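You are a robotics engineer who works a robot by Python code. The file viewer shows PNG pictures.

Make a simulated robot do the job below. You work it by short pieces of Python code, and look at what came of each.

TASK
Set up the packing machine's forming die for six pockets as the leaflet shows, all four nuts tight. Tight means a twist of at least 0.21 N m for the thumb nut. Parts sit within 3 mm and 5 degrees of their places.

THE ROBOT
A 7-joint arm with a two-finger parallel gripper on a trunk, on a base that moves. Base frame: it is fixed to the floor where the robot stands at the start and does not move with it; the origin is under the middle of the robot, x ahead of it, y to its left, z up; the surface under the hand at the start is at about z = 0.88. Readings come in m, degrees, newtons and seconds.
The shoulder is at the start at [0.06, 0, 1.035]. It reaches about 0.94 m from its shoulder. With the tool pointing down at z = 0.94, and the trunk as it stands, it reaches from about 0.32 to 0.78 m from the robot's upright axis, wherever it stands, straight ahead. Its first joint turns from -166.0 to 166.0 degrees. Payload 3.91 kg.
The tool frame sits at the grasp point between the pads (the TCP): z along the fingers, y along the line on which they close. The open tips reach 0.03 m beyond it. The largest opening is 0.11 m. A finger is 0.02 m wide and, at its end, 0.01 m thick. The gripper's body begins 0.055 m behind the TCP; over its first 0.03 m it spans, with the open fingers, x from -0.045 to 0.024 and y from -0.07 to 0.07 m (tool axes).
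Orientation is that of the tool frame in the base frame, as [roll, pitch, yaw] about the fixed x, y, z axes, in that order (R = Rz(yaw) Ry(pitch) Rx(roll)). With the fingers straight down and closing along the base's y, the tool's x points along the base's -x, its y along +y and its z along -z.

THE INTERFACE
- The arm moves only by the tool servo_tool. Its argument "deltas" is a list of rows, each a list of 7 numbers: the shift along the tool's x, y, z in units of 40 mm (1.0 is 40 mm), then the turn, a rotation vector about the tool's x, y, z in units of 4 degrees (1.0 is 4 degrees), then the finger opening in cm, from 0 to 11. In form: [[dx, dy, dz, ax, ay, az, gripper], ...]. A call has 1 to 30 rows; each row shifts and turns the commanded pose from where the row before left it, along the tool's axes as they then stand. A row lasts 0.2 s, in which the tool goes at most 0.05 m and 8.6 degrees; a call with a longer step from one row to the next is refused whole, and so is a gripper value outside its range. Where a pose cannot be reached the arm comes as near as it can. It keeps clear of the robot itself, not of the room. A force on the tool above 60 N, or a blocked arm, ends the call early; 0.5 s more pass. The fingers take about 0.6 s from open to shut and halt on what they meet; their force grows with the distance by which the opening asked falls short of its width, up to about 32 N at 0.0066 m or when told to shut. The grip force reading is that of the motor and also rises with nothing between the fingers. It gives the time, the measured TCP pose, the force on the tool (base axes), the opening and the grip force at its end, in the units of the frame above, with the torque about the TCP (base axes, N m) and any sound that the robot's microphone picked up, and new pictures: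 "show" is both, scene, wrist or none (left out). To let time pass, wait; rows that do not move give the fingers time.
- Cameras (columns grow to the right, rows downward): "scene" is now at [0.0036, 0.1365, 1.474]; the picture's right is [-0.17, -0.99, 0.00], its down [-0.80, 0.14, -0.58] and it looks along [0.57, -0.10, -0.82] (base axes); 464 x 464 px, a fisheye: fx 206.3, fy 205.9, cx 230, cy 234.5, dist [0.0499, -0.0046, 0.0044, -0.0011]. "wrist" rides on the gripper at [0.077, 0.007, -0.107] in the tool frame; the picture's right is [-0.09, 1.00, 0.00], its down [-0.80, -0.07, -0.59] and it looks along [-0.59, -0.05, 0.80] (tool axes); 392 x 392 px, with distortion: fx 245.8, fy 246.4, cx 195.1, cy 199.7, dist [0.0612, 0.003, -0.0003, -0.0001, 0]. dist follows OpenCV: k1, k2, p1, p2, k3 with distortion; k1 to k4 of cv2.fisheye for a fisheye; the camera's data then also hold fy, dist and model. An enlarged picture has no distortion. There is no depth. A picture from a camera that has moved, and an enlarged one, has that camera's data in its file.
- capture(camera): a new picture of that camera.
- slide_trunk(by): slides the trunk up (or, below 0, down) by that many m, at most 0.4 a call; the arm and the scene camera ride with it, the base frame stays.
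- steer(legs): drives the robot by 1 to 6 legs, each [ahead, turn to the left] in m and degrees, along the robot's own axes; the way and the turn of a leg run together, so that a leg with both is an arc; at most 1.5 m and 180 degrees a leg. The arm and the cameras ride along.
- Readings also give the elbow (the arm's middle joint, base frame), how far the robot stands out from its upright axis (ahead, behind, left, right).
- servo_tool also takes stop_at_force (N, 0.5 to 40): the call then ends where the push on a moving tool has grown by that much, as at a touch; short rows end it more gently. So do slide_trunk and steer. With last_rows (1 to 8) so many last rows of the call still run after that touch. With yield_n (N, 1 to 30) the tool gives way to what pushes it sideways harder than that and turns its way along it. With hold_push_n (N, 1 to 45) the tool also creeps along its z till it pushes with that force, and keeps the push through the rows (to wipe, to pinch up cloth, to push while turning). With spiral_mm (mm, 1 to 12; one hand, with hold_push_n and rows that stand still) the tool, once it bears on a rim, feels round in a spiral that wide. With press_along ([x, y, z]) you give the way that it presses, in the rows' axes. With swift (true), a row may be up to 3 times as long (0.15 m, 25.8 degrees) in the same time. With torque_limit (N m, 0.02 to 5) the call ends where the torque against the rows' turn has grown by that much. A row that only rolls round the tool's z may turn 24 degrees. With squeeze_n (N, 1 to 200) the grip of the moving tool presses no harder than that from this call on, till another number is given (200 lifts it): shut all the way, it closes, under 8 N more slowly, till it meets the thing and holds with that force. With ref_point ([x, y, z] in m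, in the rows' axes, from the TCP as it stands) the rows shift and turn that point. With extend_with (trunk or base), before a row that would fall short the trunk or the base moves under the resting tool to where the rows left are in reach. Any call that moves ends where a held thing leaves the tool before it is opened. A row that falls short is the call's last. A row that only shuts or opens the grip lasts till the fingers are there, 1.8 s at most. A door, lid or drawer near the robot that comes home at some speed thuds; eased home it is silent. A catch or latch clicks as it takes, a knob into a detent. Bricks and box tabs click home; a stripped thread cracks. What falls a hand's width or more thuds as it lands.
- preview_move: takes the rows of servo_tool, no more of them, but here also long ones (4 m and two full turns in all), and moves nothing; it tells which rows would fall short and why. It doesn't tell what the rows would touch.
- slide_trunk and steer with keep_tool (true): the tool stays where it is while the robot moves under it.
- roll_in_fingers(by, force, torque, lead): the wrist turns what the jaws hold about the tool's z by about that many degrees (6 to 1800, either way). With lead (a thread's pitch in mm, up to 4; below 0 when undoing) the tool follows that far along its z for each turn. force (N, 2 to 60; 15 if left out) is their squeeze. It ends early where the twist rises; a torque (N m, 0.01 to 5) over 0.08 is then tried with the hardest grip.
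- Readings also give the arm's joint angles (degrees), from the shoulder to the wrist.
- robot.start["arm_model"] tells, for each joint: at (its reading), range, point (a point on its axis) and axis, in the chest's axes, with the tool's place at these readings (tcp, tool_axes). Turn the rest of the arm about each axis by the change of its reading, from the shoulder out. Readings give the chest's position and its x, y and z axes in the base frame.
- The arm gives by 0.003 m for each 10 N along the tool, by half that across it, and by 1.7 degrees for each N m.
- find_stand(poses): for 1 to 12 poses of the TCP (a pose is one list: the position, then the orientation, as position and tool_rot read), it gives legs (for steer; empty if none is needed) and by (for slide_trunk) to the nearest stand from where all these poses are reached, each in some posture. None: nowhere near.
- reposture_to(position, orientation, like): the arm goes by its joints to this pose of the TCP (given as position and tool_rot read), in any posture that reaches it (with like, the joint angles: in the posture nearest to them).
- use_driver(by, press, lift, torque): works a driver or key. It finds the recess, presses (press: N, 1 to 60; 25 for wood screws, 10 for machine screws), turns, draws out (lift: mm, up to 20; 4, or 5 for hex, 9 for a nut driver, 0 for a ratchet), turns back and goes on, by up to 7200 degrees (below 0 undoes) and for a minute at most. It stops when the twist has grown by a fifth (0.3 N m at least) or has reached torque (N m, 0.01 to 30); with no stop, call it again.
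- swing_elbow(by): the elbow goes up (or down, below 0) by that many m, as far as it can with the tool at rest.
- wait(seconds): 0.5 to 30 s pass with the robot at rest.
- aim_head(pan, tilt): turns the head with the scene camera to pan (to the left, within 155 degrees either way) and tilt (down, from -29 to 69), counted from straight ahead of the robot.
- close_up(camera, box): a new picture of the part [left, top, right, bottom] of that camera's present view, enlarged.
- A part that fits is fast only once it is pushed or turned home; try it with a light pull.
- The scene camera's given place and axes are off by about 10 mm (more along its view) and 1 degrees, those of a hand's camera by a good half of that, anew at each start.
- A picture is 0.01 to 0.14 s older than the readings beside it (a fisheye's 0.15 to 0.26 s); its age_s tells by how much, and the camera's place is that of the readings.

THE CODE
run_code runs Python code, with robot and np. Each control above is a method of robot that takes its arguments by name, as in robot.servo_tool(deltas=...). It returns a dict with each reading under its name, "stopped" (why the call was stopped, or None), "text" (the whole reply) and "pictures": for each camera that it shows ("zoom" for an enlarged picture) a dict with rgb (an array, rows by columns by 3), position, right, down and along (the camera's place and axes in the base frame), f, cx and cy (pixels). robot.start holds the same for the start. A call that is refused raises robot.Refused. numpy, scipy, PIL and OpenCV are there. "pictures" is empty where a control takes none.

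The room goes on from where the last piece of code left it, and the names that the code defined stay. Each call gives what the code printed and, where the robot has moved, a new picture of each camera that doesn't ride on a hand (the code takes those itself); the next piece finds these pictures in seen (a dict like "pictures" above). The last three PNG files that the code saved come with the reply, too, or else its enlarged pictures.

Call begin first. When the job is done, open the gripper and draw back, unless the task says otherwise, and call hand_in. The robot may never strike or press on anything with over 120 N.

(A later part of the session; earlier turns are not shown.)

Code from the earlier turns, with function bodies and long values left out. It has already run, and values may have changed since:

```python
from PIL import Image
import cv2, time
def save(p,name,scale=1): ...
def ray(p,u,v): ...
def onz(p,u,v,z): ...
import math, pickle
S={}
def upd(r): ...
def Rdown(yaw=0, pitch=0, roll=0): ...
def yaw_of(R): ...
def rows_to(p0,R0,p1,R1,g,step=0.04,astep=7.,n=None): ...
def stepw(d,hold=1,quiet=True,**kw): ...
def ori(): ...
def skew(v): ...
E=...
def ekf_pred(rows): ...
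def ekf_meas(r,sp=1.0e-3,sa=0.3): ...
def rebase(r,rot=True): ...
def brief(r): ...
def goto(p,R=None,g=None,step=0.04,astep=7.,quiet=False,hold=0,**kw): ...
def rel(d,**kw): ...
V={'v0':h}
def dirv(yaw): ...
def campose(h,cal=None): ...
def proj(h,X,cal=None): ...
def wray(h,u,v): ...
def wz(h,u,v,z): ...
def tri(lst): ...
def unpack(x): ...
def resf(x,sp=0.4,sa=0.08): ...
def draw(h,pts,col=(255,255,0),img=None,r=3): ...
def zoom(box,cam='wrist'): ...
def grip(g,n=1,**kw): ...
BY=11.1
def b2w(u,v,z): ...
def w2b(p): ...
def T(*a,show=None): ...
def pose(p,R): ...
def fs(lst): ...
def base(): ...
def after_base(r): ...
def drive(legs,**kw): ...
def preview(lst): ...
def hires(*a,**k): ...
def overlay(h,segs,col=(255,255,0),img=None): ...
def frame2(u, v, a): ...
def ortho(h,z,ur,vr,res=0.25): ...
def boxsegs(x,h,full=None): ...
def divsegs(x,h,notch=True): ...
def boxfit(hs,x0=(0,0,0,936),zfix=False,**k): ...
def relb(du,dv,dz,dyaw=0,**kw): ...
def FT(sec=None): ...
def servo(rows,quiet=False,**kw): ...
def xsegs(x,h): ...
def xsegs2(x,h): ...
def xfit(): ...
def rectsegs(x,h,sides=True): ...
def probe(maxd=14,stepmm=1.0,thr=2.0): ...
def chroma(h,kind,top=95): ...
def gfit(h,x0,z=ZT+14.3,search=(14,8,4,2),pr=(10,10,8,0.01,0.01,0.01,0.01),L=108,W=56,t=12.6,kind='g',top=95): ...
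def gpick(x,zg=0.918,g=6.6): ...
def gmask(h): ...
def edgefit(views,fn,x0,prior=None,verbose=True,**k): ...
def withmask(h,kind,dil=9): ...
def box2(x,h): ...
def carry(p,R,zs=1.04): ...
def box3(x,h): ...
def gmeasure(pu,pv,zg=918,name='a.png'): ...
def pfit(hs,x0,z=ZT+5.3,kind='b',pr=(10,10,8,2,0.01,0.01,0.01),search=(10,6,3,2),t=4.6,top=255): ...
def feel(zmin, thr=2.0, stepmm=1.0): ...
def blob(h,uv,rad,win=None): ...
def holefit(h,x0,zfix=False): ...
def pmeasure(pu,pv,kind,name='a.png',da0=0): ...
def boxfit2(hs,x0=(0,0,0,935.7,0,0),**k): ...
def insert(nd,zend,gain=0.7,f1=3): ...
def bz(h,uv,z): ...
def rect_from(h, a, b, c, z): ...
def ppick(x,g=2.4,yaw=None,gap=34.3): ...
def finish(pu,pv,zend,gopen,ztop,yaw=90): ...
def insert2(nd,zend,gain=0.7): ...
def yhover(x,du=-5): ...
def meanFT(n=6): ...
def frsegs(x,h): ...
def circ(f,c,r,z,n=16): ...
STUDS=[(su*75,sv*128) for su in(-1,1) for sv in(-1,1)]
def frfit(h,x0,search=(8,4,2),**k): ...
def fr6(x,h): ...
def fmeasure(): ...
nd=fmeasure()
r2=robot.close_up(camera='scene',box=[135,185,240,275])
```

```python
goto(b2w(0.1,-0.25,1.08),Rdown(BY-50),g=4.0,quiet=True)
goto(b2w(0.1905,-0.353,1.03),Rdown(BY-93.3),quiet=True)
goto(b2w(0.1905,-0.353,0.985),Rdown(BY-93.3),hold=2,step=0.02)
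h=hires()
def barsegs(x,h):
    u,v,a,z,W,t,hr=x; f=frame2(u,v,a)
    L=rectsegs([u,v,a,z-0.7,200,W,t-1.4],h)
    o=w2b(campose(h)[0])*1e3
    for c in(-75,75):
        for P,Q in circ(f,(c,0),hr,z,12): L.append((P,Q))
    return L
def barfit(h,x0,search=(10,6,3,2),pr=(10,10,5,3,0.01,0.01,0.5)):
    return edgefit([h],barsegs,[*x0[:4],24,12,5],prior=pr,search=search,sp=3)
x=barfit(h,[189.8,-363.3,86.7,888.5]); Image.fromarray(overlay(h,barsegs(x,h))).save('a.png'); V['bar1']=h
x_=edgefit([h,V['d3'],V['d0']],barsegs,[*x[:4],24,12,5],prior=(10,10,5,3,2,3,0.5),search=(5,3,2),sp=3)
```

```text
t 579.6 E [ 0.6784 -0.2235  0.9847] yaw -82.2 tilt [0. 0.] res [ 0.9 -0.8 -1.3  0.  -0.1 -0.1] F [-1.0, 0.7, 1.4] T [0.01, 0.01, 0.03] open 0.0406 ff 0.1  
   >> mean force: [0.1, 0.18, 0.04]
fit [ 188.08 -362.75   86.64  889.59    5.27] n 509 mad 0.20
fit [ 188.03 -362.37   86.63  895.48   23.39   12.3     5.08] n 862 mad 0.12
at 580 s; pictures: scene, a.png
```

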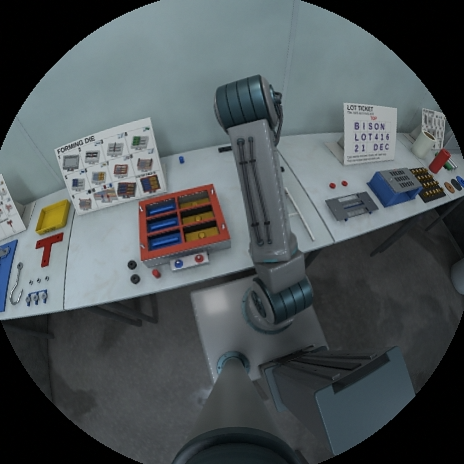

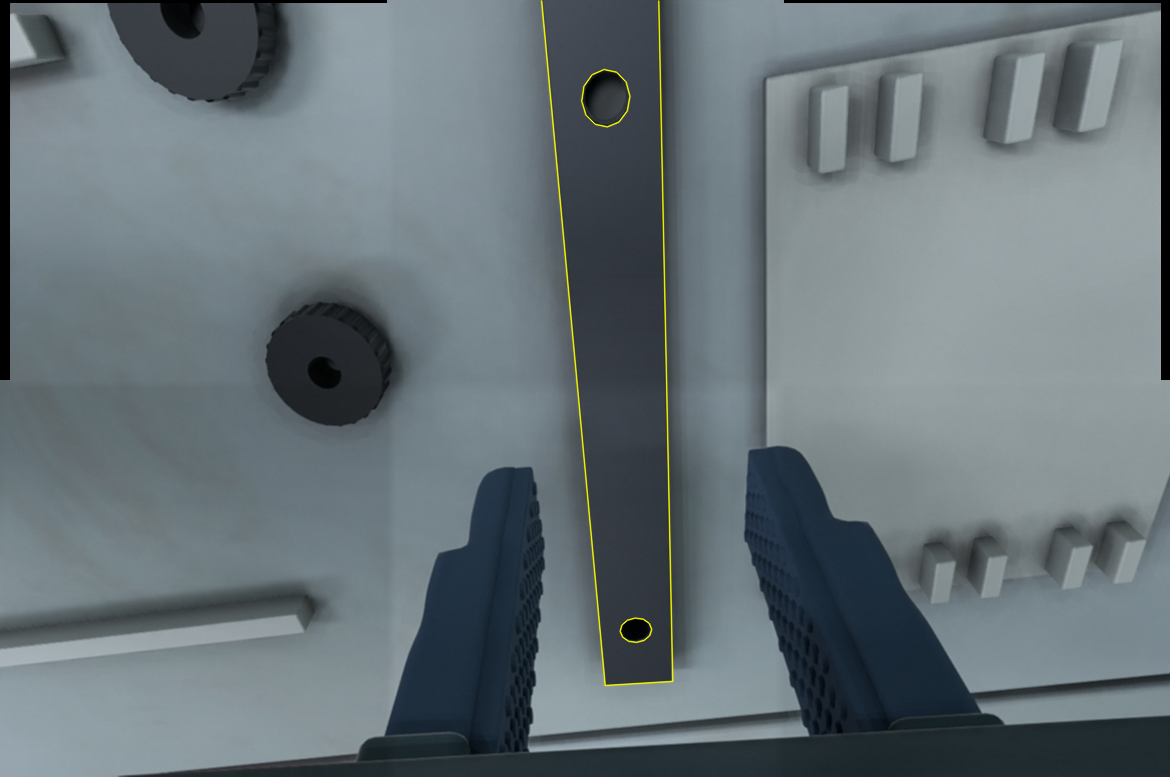

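```python
def barpick(x,zg):
    a=x[2]; c=np.array(x[:2])+8*np.array([math.cos(math.radians(a)),math.sin(math.radians(a))])
    goto(b2w(c[0]*1e-3,c[1]*1e-3,0.932)+E['R'][:,1]*0.0005,Rdown(BY+a-180),g=3.5,step=0.015,quiet=True)
    r=relb(0,0,zg-E['p'][2]*1e3,step=0.005,stop_at_force=4)
    grip(0,1,quiet=True); grip(0,2)
    relb(0,0,15,step=0.004,hold=2); FT()
barpick(x,913.0)
relb(0,0,40,step=0.015,quiet=True)
carry(b2w(-0.008,0.128,1.004),Rdown(BY),zs=1.05)
def bmeasure(sv,name='a.png'):
    h=hires(); tb=w2b(E['p'])*1e3
    xh=barfit(h,[tb[0]+8,tb[1]-0.5,yaw_of(E['R'])-BY,tb[2]-23.7],search=(8,4,2),pr=(10,10,5,1,0.01,0.01,0.5))
    hm=chroma(h,'r',255); mk=np.zeros(h['rgb'].shape[:2],np.uint8); f=frame2(*xh[:3])
    cv2.fillConvexPoly(mk,cv2.convexHull(proj(h,[f(a,b,xh[3]-c) for a in(-90,100) for b in(-12,12) for c in(0,12)]).astype(np.int32)),1); hm['mask']=cv2.dilate(mk,np.ones((7,7),np.uint8))
    xf_=edgefit([hm],fr6,[0.5,-0.3,0.1,939.7,0,0],prior=[10,10,3,3,0.03,0.03],search=(8,4,2))
    tgt=w2b(frame2(*xf_[:3])(FOFF[0],sv*128+FOFF[1],0))*1e3
    nd=np.r_[tgt[:2]-xh[:2],xf_[2]+FOFF[2]-xh[2]]
    print('tcp',tb.round(1),'need',nd.round(2),'gap to studs %.1f'%(xh[3]-12-xf_[3]-22.7))
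    Image.fromarray(overlay(h,barsegs(xh,h),img=overlay(h,fr6(xf_,h),col=(0,255,255)))).save(name); V['last']=h; return nd
# offset of the studs against the frame, from the free view
h=V['b4']; xf0=edgefit([chroma(h,'r',255)],fr6,[0.8,-0.3,0.1,939.7,0,0],prior=[10,10,3,3,0.03,0.03],search=(6,4,2))
def studsegs(x,h): 
    f=frame2(*x[:3]); return sum([circ(f,c,3,x[3],12) for c in STUDS if c!=(75,-128)],[])
xs0=edgefit([h],studsegs,[0.3,0,0,962.3],prior=[3,3,1,2],search=(4,2),sp=2)
for uv,c in [((219,273),(-75,-128)),((1031,196),(-75,128)),((936,588),(75,128))]: print(c,bz(h,uv,xf0[3]+22.7)[:2]-w2b(frame2(*xf0[:3])(*c,0))[:2]*1e3)
FOFF=np.array([0.,0,0])
nd=bmeasure(1)
```

```text
t 582.1 E [ 0.677  -0.2254  0.9127] yaw -82.3 tilt [0. 0.] res [ 0.   0.7 -1.8  0.  -0.  -0. ] F [0.2, 0.5, 0.2] T [-0.02, -0.02, -0.01] open 0.0345 ff 0.1  
t 583.1 E [ 0.677  -0.2253  0.9125] yaw -82.3 tilt [0. 0.] res [ 0.   0.5 -1.  -0.  -0.  -0. ] F [-0.4, 0.3, 0.1] T [0.01, 0.03, -0.02] open 0.0233 ff 31.7  
   >> mean force: [0.09, -0.21, 0.36]
t 584.8 E [ 0.677  -0.2253  0.9274] yaw -82.3 tilt [0. 0.] res [ 0.2 -0.3 -0.3  0.1 -0.  -0. ] F [-0.4, 0.4, -0.9] T [0.02, -0.01, 0.02] open 0.0233 ff 32.4  
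   >> mean force: [0.09, -0.08, -1.54]
   box-frame F [ 0.1 -0.1 -1.5] T [ 0.02 -0.01  0.02] p [ 189.  -355.   927.2]
t 592.2 E [0.3911 0.2107 1.0038] yaw 11.1 tilt [ 0. -0.] res [ 0.7  1.2 -0.3 -0.3 -0.1  0. ] F [-0.3, 0.3, -1.3] T [-0.01, 0.02, 0.01] open 0.0233 ff 31.9  
   >> mean force: [0.2, 0.18, -1.55]
fit [  0.85  -0.41   0.12 940.26   0.03   0.18] n 1328 mad 0.34
fit [ -0.07  -0.2    0.12 962.22] n 2 mad 0.02
(-75, -128) [-1.135  -0.4697]
(-75, 128) [-1.1097  0.0975]
(75, 128) [-2.0101 -1.0736]
fit [  0.26 127.75  -0.15 979.42   4.8 ] n 285 mad 0.22
fit [  0.56   0.68  -0.28 939.94  -0.     0.01] n 532 mad 0.43
tcp [  -7.7  128.2 1003.8] need [ 0.93  0.92 -0.13] gap to studs 4.8
at 592 s; pictures: scene, a.png
```

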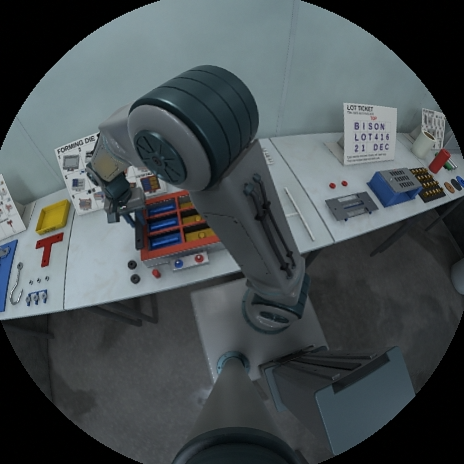

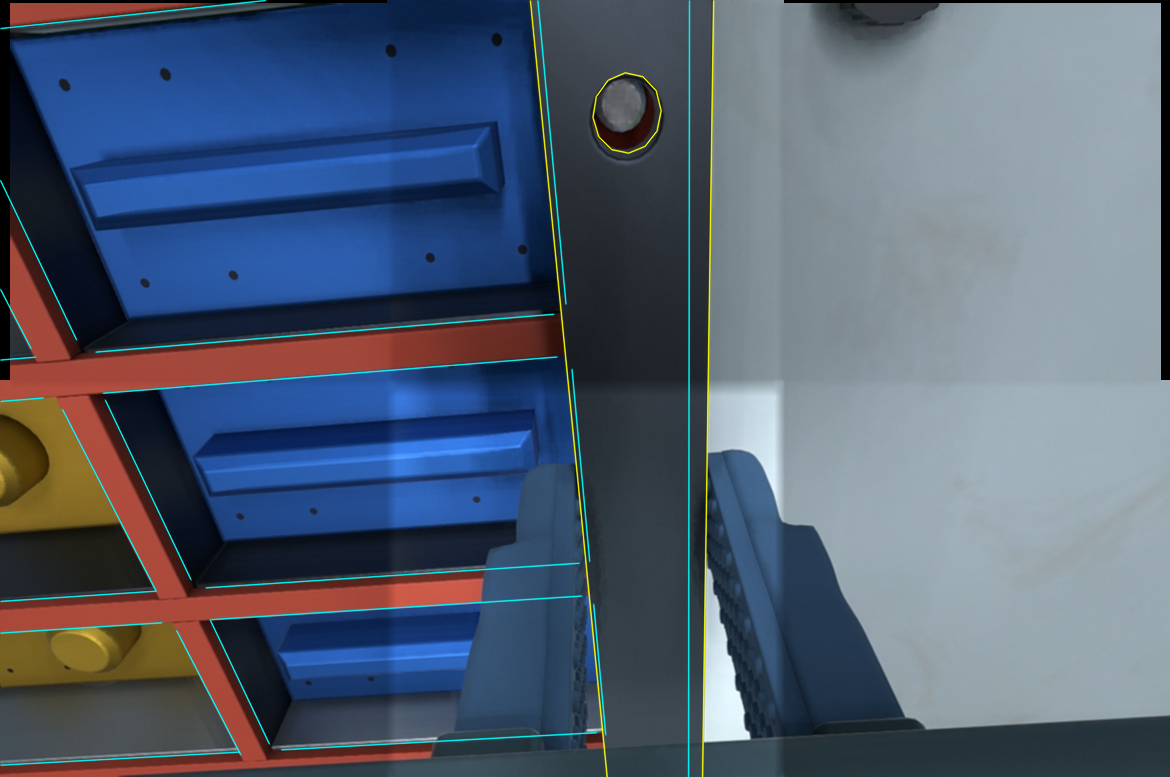

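```python
h=V['last']; st=bz(h,(622.5,105),962.6); ho=bz(h,(627,115.5),979.4); print(st,ho,st-ho)
FOFF=np.array([-1.1,-0.3,-0.05])
relb(-0.1,0.4,-2.5,-0.15,step=0.002,hold=2,quiet=True)
def stepdown(n,stepmm=1.2,thr=1.5,F0=None):
    F0=np.array(upd(robot.wait(seconds=0.6))['mean force']) if F0 is None else F0
    for i in range(n):
        r=relb(0,0,-stepmm,hold=3,quiet=True); F=np.array(r['mean force'])-F0
        if F[2]>thr or np.linalg.norm(F[:2])>2.5*thr: print('contact',end=''); FT(); return False
    print('free',end=''); FT(); return True
ok=stepdown(7)
nd=bmeasure(1)
r2=robot.close_up(camera='scene',box=[115,185,205,275]); save(r2['pictures']['zoom'],'b.png',2)
```

```text
[-74.7544 128.0448 962.6   ] [-74.5032 127.9985 979.4   ] [ -0.2512   0.0463 -16.8   ]
free   box-frame F [-0.1  0.2 -1.5] T [-0.02 -0.03 -0.04] p [ -7.6 127.4 991.4]
fit [ -0.01 127.72  -0.28 968.58   4.51] n 283 mad 0.19
fit [  0.24   0.85  -0.43 940.48  -0.     0.02] n 493 mad 0.47
tcp [ -7.7 128.2 992.9] need [ 0.09  0.84 -0.2 ] gap to studs -6.6
at 600 s; pictures: scene, a.png, b.png
```

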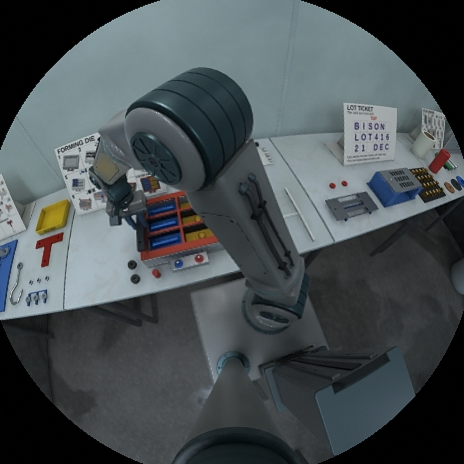

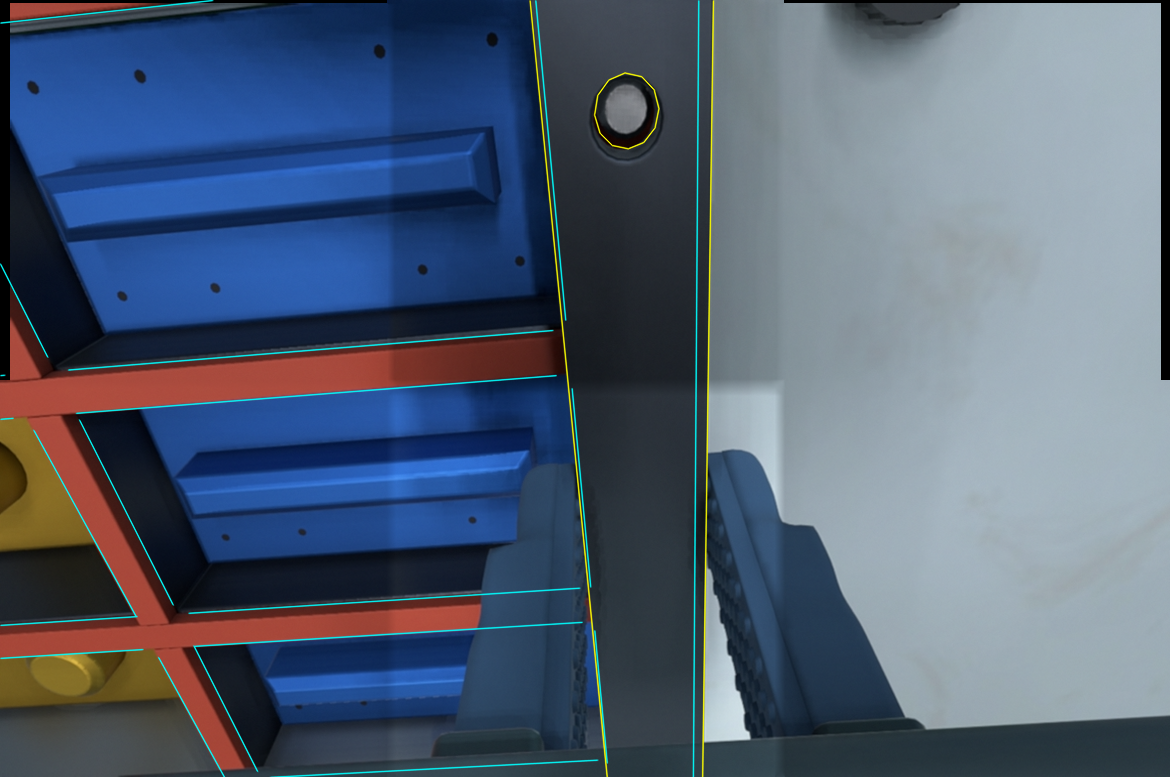

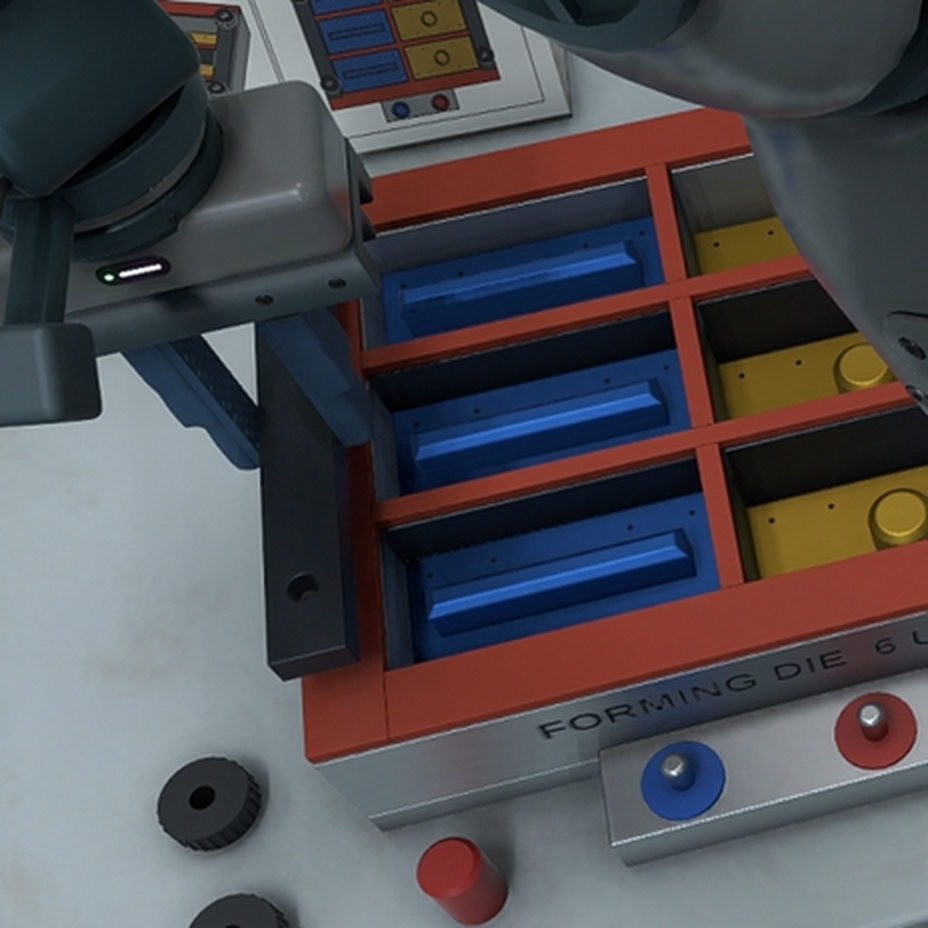

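```python
r=relb(0,0,978-E['p'][2]*1e3,step=0.002,stop_at_force=5); FT(0.5)
zc=feel(0.971)
grip(3.6,2,quiet=True); relb(0,0,50,step=0.015,quiet=True)
h=hires(); save(h,'b.png')
goto(b2w(0.1,-0.15,1.05),Rdown(BY-50),g=4.0,quiet=True)
goto(b2w(0.25,-0.28,1.0),Rdown(BY-90),quiet=True)
pe=E['p'].copy(); r=upd(robot.slide_trunk(by=0.09)); print(r['chest position'])
E['p']=pe+[0,0,0.09]; E['P'][2,2]+=4e-6; ekf_meas(r); brief(r)
goto(b2w(0.36,-0.30,0.985),Rdown(BY-90),hold=2); print(S['r']['joint angles'])
h=hires(); x=barfit(h,[388,-321,91,889],search=(20,10,6,3,2)); Image.fromarray(overlay(h,barsegs(x,h))).save('a.png')
```

```text
t 602.1 E [0.3912 0.2108 0.978 ] yaw 10.9 tilt [ 0. -0.] res [ 0.5  0.8  0.2 -0.3 -0.   0.2] F [-0.6, 0.2, -1.6] T [0.0, 0.01, -0.02] open 0.0233 ff 32.2  
   box-frame F [-0.1  0.1 -1.5] T [0.01 0.02 0.  ] p [ -7.1 128.9 978.2]
contact at 975.9 [-3.6 -1.   2.3]
[0.0741, -0.1829, 1.1247]
t 614.1 E [ 0.723  -0.1405  1.0897] yaw -78.9 tilt [0. 0.] res [ 1.1 -0.6 -0.4 -0.   0.2  0.1] F [-0.6, -0.2, 0.3] T [-0.02, -0.01, -0.02] open 0.0407 ff 0.1  
t 615.6 E [ 0.8344 -0.139   0.9849] yaw -78.9 tilt [ 0. -0.] res [ 0.4 -1.1 -0.2 -0.   0.2  0.1] F [1.1, -0.2, 0.1] T [0.0, 0.02, 0.01] open 0.0407 ff 0.1  
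   >> mean force: [0.44, -0.07, 0.1]
[-1.8, 66.5, -30.3, 43.3, 28.5, 75.6, 70.6]
fit [ 386.61 -321.48   89.59  889.05    5.04] n 424 mad 0.22
at 616 s; pictures: scene, b.png, a.png
```

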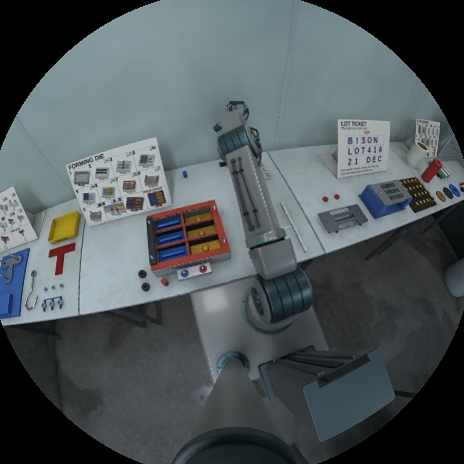

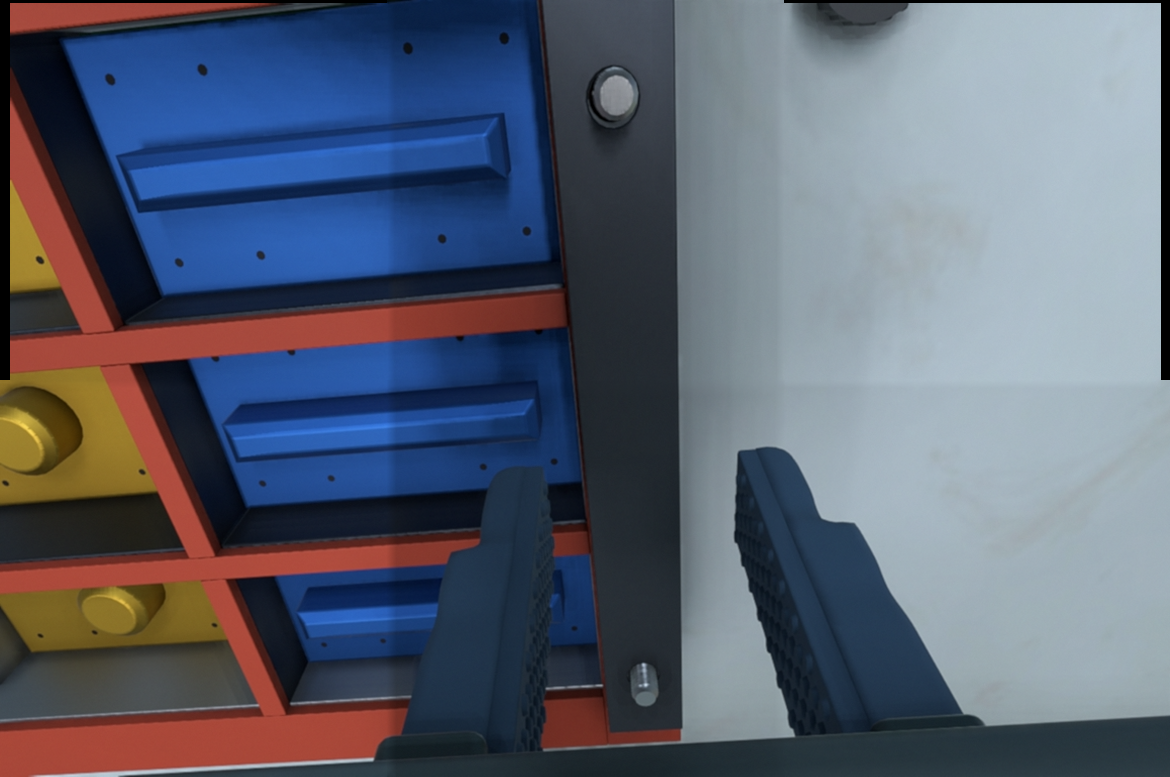

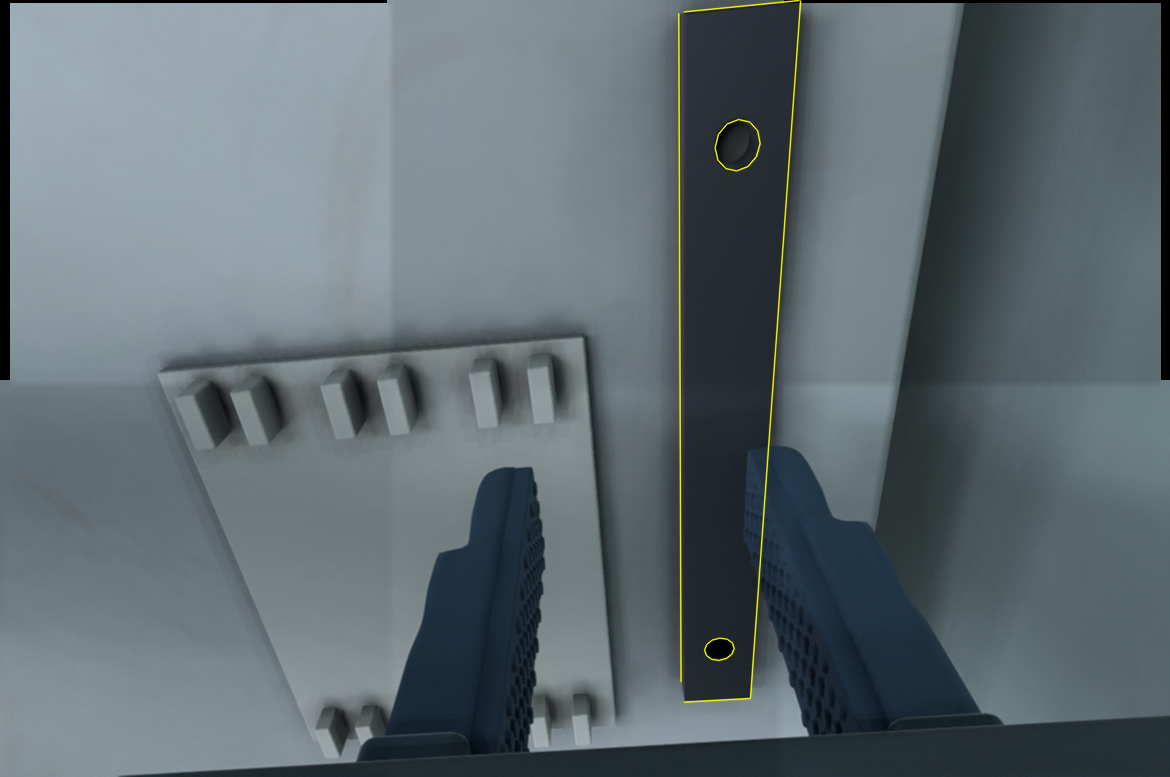

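```python
Ry=Rdown(BY+x[2]-180); c=np.array(x[:2])+[0,8]
preview([(b2w(c[0]*1e-3,c[1]*1e-3,0.94),Ry),(b2w(c[0]*1e-3,c[1]*1e-3,0.912),Ry)])
goto(b2w(0.36,c[1]*1e-3,0.95),Ry,g=3.6,step=0.02,quiet=True)
r=goto(b2w(c[0]*1e-3,c[1]*1e-3,0.945),Ry,step=0.004,stop_at_force=4,hold=2); print(S['r']['joint angles'])
h=hires(); x=barfit(h,x,search=(10,6,3,2),pr=(10,10,5,1,0.01,0.01,0.5)); Image.fromarray(overlay(h,barsegs(x,h))).save('a.png')
```

```text
every row is in reach
t 618.4 E [ 0.8631 -0.1468  0.9452] yaw -79.3 tilt [-0. -0.] res [-0.1  0.   0.6 -0.   0.   0. ] F [-0.5, 0.7, -0.7] T [0.0, -0.04, 0.01] open 0.0363 ff 0.0  
   >> mean force: [-0.18, 0.41, 0.34]
[3.9, 78.7, -29.2, 22.2, 28.9, 81.9, 75.6]
fit [ 387.01 -323.47   89.71  887.68    4.99] n 420 mad 0.16
at 618 s; pictures: scene, a.png
```

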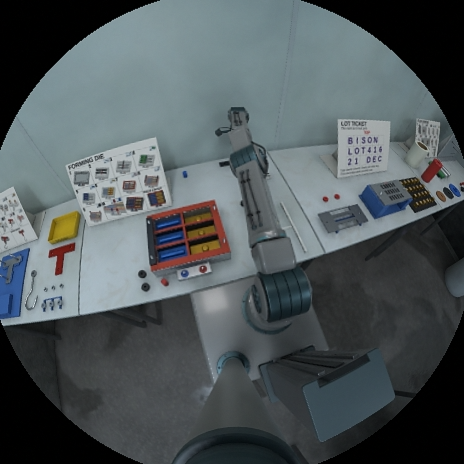

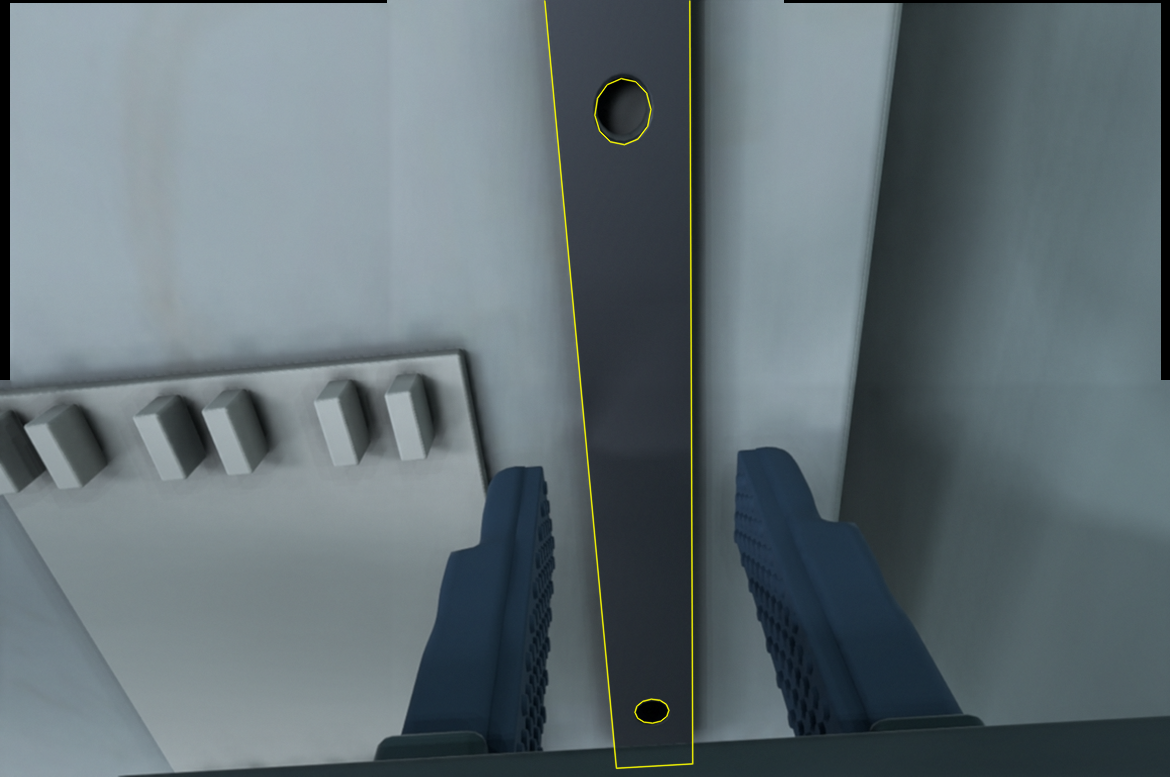

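```python
x[1]=-322.8
barpick(x,912.3)
relb(-10,0,25,step=0.01,quiet=True); relb(-80,20,60,step=0.02,quiet=True)
goto(b2w(0.2,-0.25,1.05),step=0.03,quiet=True)
carry(b2w(-0.0085,-0.128,1.004),Rdown(BY),zs=1.05); print(S['r']['joint angles'])
nd=bmeasure(-1)
```

```text
t 620.6 E [ 0.8647 -0.1477  0.912 ] yaw -79.2 tilt [-0.  0.] res [ 0.5  0.7 -1.6  0.  -0.1 -0. ] F [-0.9, 0.5, 0.8] T [0.02, 0.04, 0.01] open 0.0355 ff 0.1  
t 621.6 E [ 0.8647 -0.1477  0.9118] yaw -79.2 tilt [-0.  0.] res [ 0.1  0.4 -1.2  0.  -0.1 -0. ] F [0.4, 0.1, 0.0] T [0.09, 0.0, 0.01] open 0.0235 ff 31.9  
   >> mean force: [0.49, -0.01, -0.2]
t 622.9 E [ 0.8646 -0.1478  0.9267] yaw -79.2 tilt [-0.  0.] res [-0.7 -1.2 -0.6 -0.   0.  -0. ] F [0.0, 0.0, -0.5] T [0.04, 0.01, 0.0] open 0.0235 ff 32.3  
   >> mean force: [0.19, 0.06, -0.81]
   box-frame F [ 0.2  0.  -0.8] T [0.04 0.   0.  ] p [ 387.1 -315.7  926.2]
t 631.7 E [ 0.4394 -0.0412  1.0041] yaw 11.1 tilt [0. 0.] res [-1.7 -1.3  0.2 -0.1 -0.1 -0. ] F [-0.3, 0.3, -0.9] T [0.03, 0.01, 0.0] open 0.0235 ff 32.3  
   >> mean force: [-0.11, 0.18, -1.64]
[-26.6, 12.7, -15.8, 136.3, 6.5, 31.6, 5.5]
fit [  -1.28 -128.71    0.03  980.51    5.32] n 309 mad 0.27
fit [  1.72   0.65  -0.04 940.06   0.01  -0.12] n 325 mad 0.41
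tcp [  -8.8 -128.3 1004.1] need [ 1.82  1.06 -0.12] gap to studs 5.7
at 632 s; pictures: scene, a.png
```

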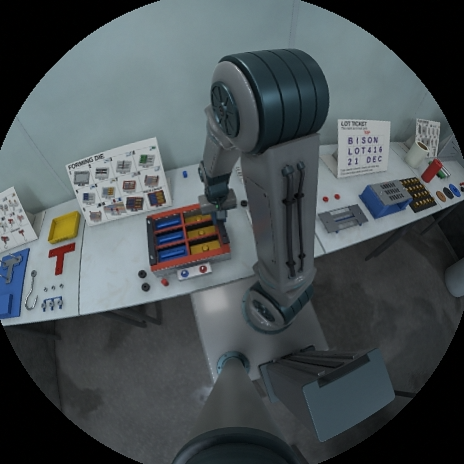

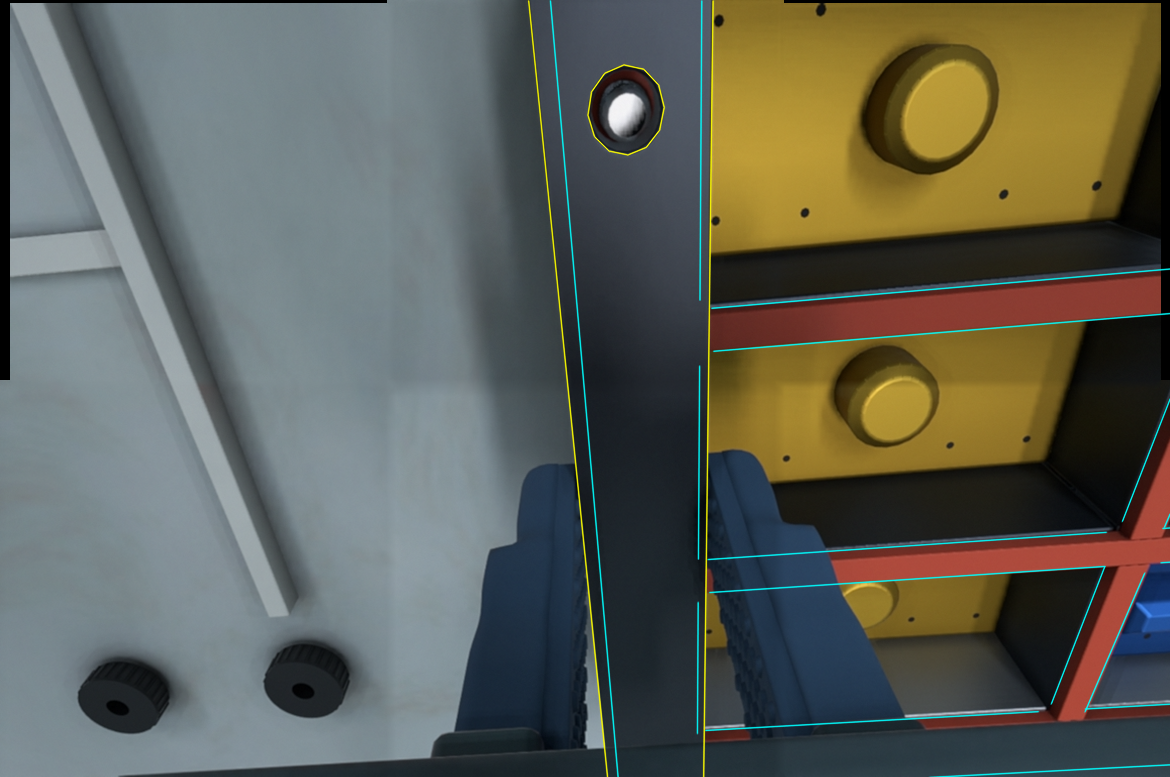

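```python
h=V['last']; st=bz(h,(626.5,115),962.6); ho=bz(h,(626,110),980.5); print(st-ho)
relb(1.2,0.6,-3,-0.1,step=0.002,hold=2,quiet=True)
nd=bmeasure(-1,'b.png')
ok=stepdown(7)
nd=bmeasure(-1)
```

```text
[  1.8857   0.7658 -17.9   ]
fit [  -0.21 -128.05   -0.06  977.74    5.32] n 312 mad 0.28
fit [  1.19   0.09  -0.19 939.53   0.01  -0.08] n 323 mad 0.42
tcp [  -7.8 -127.6 1001.3] need [-0.13 -0.15 -0.18] gap to studs 3.5
free   box-frame F [-0.4  0.3 -1.4] T [-0.03 -0.03 -0.05] p [  -6.9 -127.1  992.6]
fit [   0.79 -128.11   -0.1   969.43    4.96] n 290 mad 0.36
fit [  0.9   -0.1   -0.17 940.34   0.01  -0.03] n 290 mad 0.39
tcp [  -7.2 -127.7  993.1] need [-1.37 -0.28 -0.12] gap to studs -5.6
at 640 s; pictures: scene, b.png, a.png
```

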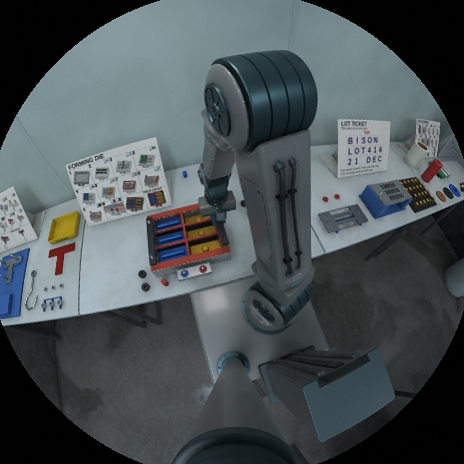

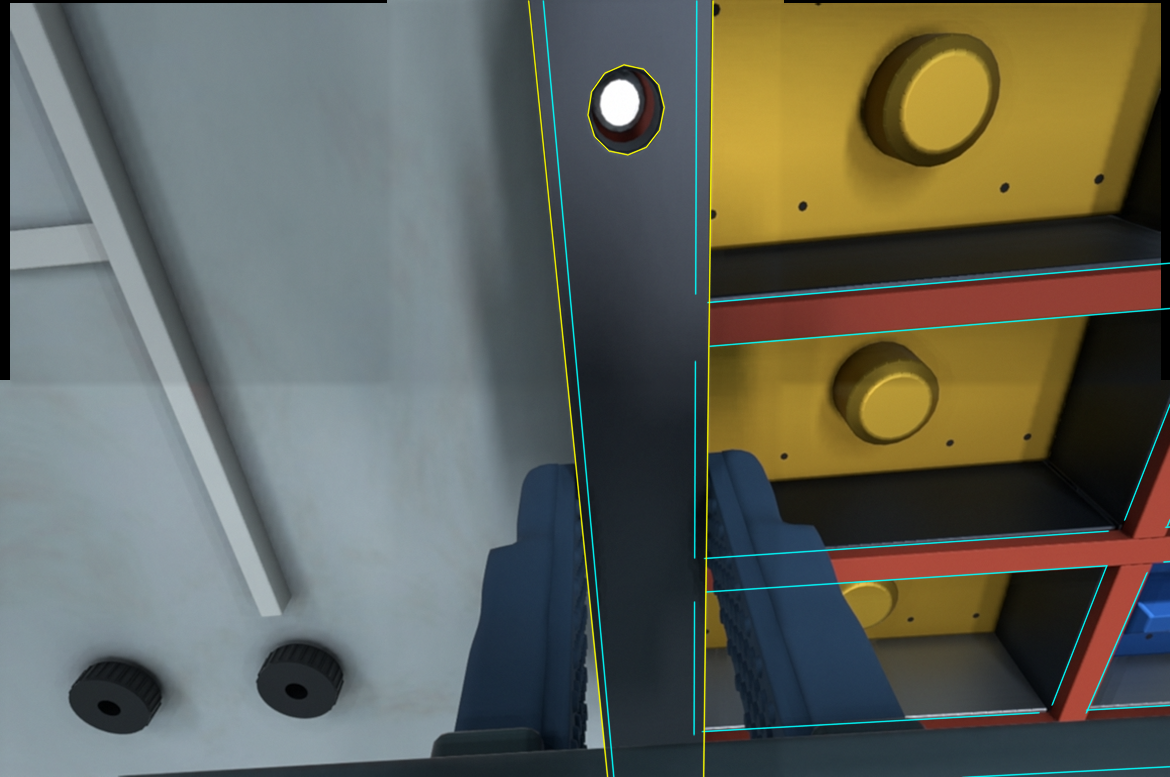

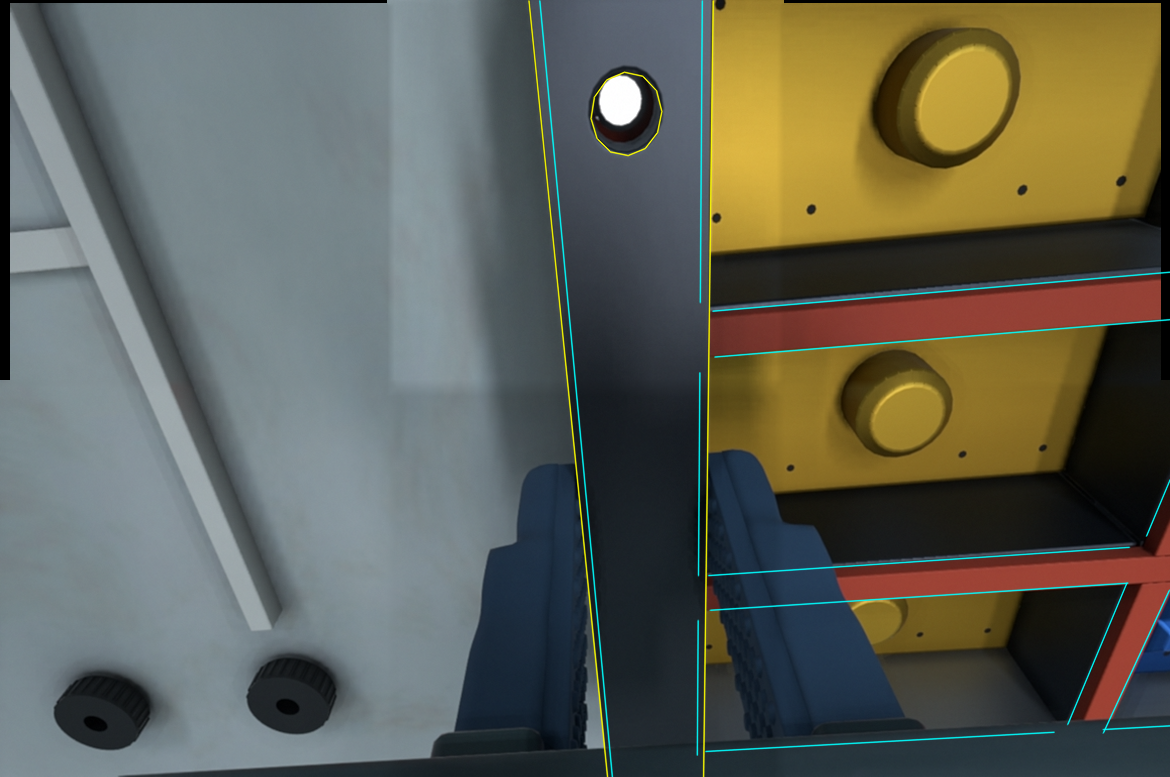

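```python
relb(-0.4,-0.1,-1,hold=1,quiet=True)
r=relb(0,0,978-E['p'][2]*1e3,step=0.002,stop_at_force=5); FT(0.5)
zc=feel(0.971)
grip(3.6,2,quiet=True); relb(0,0,50,step=0.015,quiet=True)
goto(b2w(-0.02,-0.05,1.20),Rdown(BY),g=11,quiet=True)
def trunk(by):
    pe=E['p'].copy(); z0=S['r']['chest position'][2]; r=upd(robot.slide_trunk(by=by)); print('chest',r['chest position'])
    E['p']=pe+[0,0,r['chest position'][2]-z0]; E['P'][2,2]+=1e-6; ekf_meas(r); brief(r)
trunk(-0.09)
goto(b2w(-0.05,0.0,1.12),Rdown(BY),hold=2); h=V['b5']=hires(); save(h,'a.png')
goto(b2w(0.10,-0.261,1.04),Rdown(BY),g=5,quiet=True); goto(b2w(0.11,-0.261,0.96),Rdown(BY),step=0.02,hold=2)
h=V['n3']=hires(); save(h,'b.png')
```

```text
t 642.0 E [ 0.4405 -0.0404  0.978 ] yaw 11.0 tilt [-0.  0.] res [-0.5  0.5  0.1 -0.1 -0.2  0.1] F [-0.2, 0.6, -1.0] T [-0.03, 0.03, -0.02] open 0.0235 ff 32.1  
   box-frame F [-0.1 -0.3 -1.8] T [-0.03  0.01  0.03] p [  -8.3 -127.1  978.2]
contact at 976.4 [ 0.1 -0.2  5. ]
chest [0.0757, -0.1824, 1.035]
t 651.8 E [0.4129 0.0333 1.1092] yaw 11.1 tilt [-0.  -0.1] res [-1.   0.4 -1.  -0.1 -0.2 -0. ] F [0.0, 0.2, 0.4] T [-0.02, -0.03, -0.06] open 0.1099 ff 0.2  
t 652.6 E [0.3744 0.0767 1.1196] yaw 11.1 tilt [0. 0.] res [ 0.6 -0.3 -1.2 -0.2 -0.2 -0. ] F [0.0, -0.4, 0.3] T [0.0, -0.01, 0.02] open 0.1099 ff 0.0  
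   >> mean force: [-0.63, 0.59, 0.2]
t 656.3 E [ 0.5811 -0.1486  0.9598] yaw 11.1 tilt [-0.  0.] res [-2.8 -0.1 -0.7 -0.1 -0.1 -0. ] F [0.5, -0.2, 0.4] T [-0.01, 0.02, 0.01] open 0.0498 ff 0.0  
   >> mean force: [0.41, 0.37, -0.62]
at 656 s; pictures: scene, a.png, b.png
```

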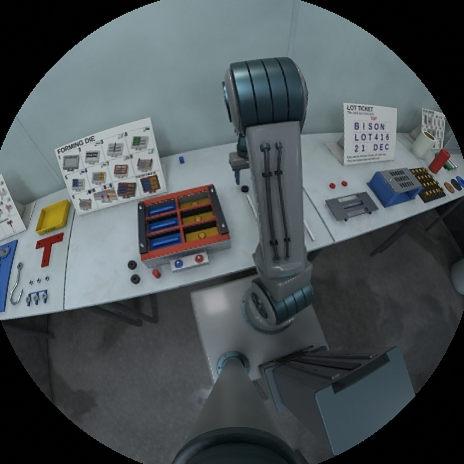

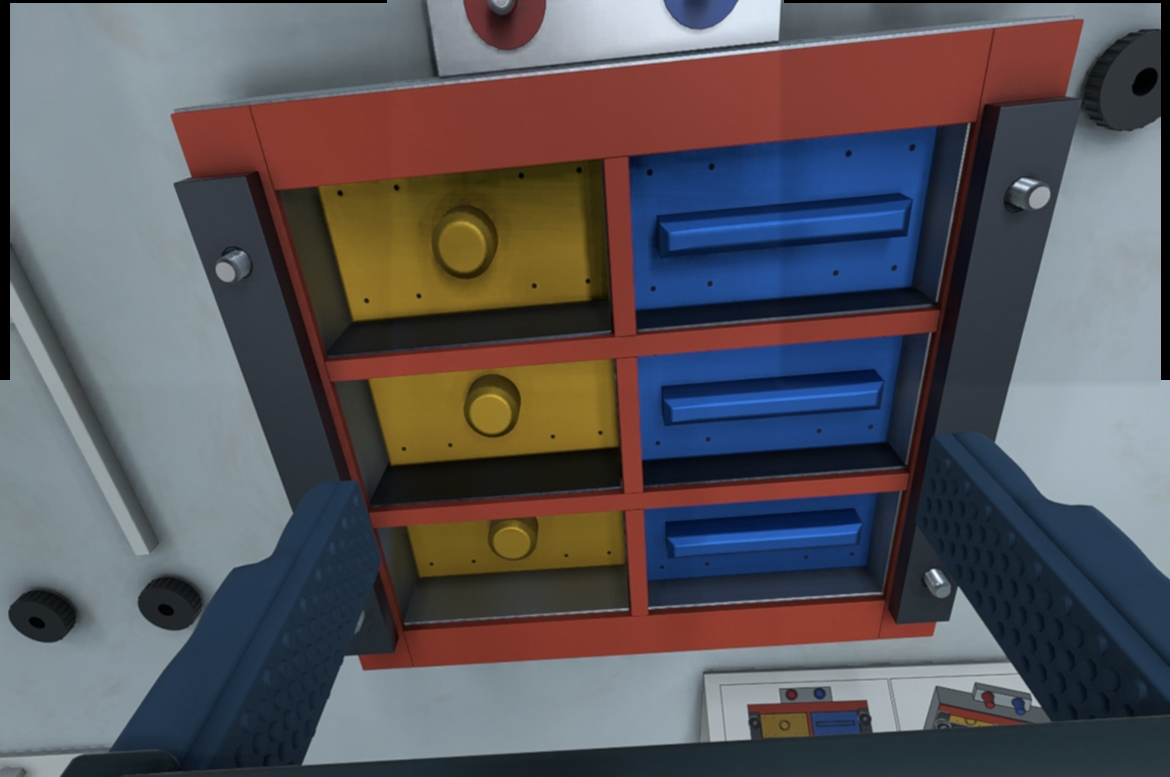

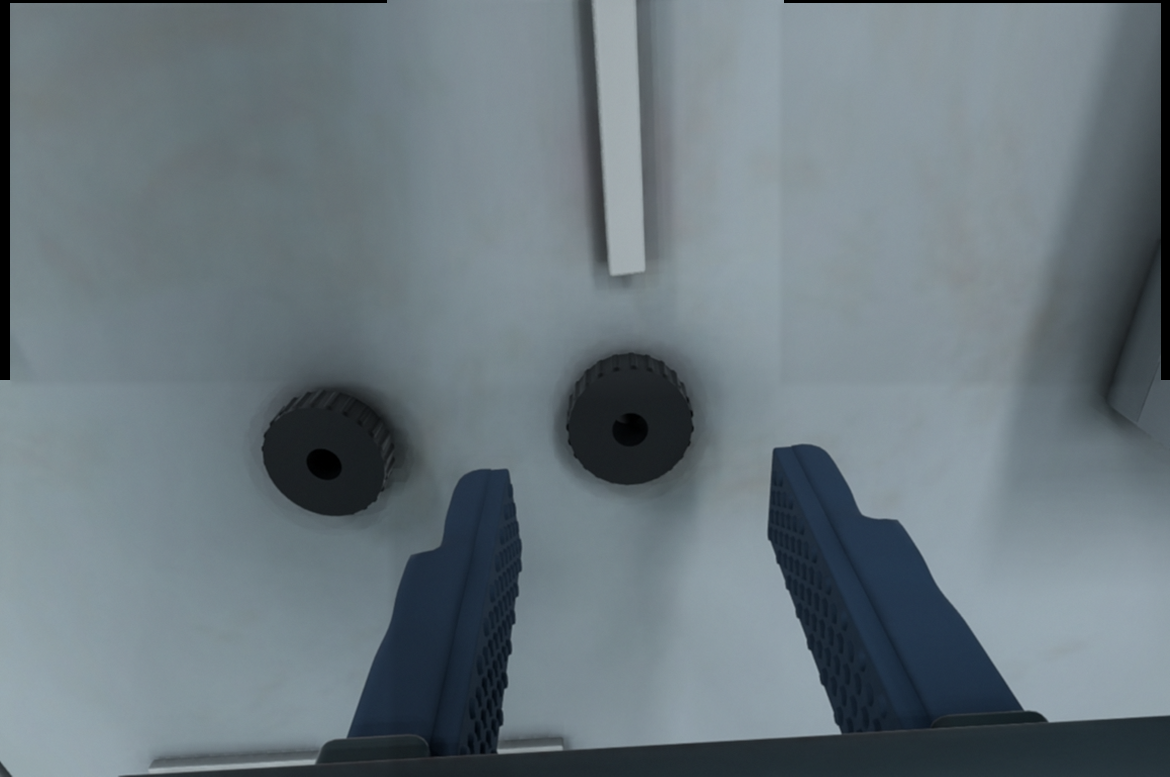

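```python
def cylsegs(x,h,hole=True):
    u,v,z,R,H,hr=x; f=frame2(u,v,0); o=w2b(campose(h)[0])*1e3; a0=math.atan2(v-o[1],u-o[0]); L=[]
    def arc(r,zz_,a,b,n): 
        P=[f(r*math.cos(t),r*math.sin(t),zz_) for t in np.linspace(a,b,n+1)]; return list(zip(P[:-1],P[1:]))
    L+=arc(R,z,a0-1.6,a0+1.6,20); L+=arc(R,z-H,a0+math.pi-1.2,a0+math.pi+1.2,14)
    if hole: L+=arc(hr,z,0,2*math.pi,10)
    return L
def nutfit(h,x0,pr=(5,5,0.01,1,3,0.5),search=(8,4,2)): return edgefit([h],cylsegs,x0,prior=pr,search=search,sp=3)
x=nutfit(h,[110,-261,890.3,16,13.5,4.3]); x4=nutfit(h,[113,-338,890.3,16,13.5,4.3])
Image.fromarray(overlay(h,cylsegs(x,h)+cylsegs(x4,h))[300:560,220:740]).resize((1300,650),Image.LANCZOS).save('a.png')
```

```text
fit [ 110.44 -262.01   15.07   10.75    4.48] n 42 mad 0.31
fit [ 113.16 -338.5    15.01   12.55    4.49] n 40 mad 0.22
at 656 s; pictures: a.png
```

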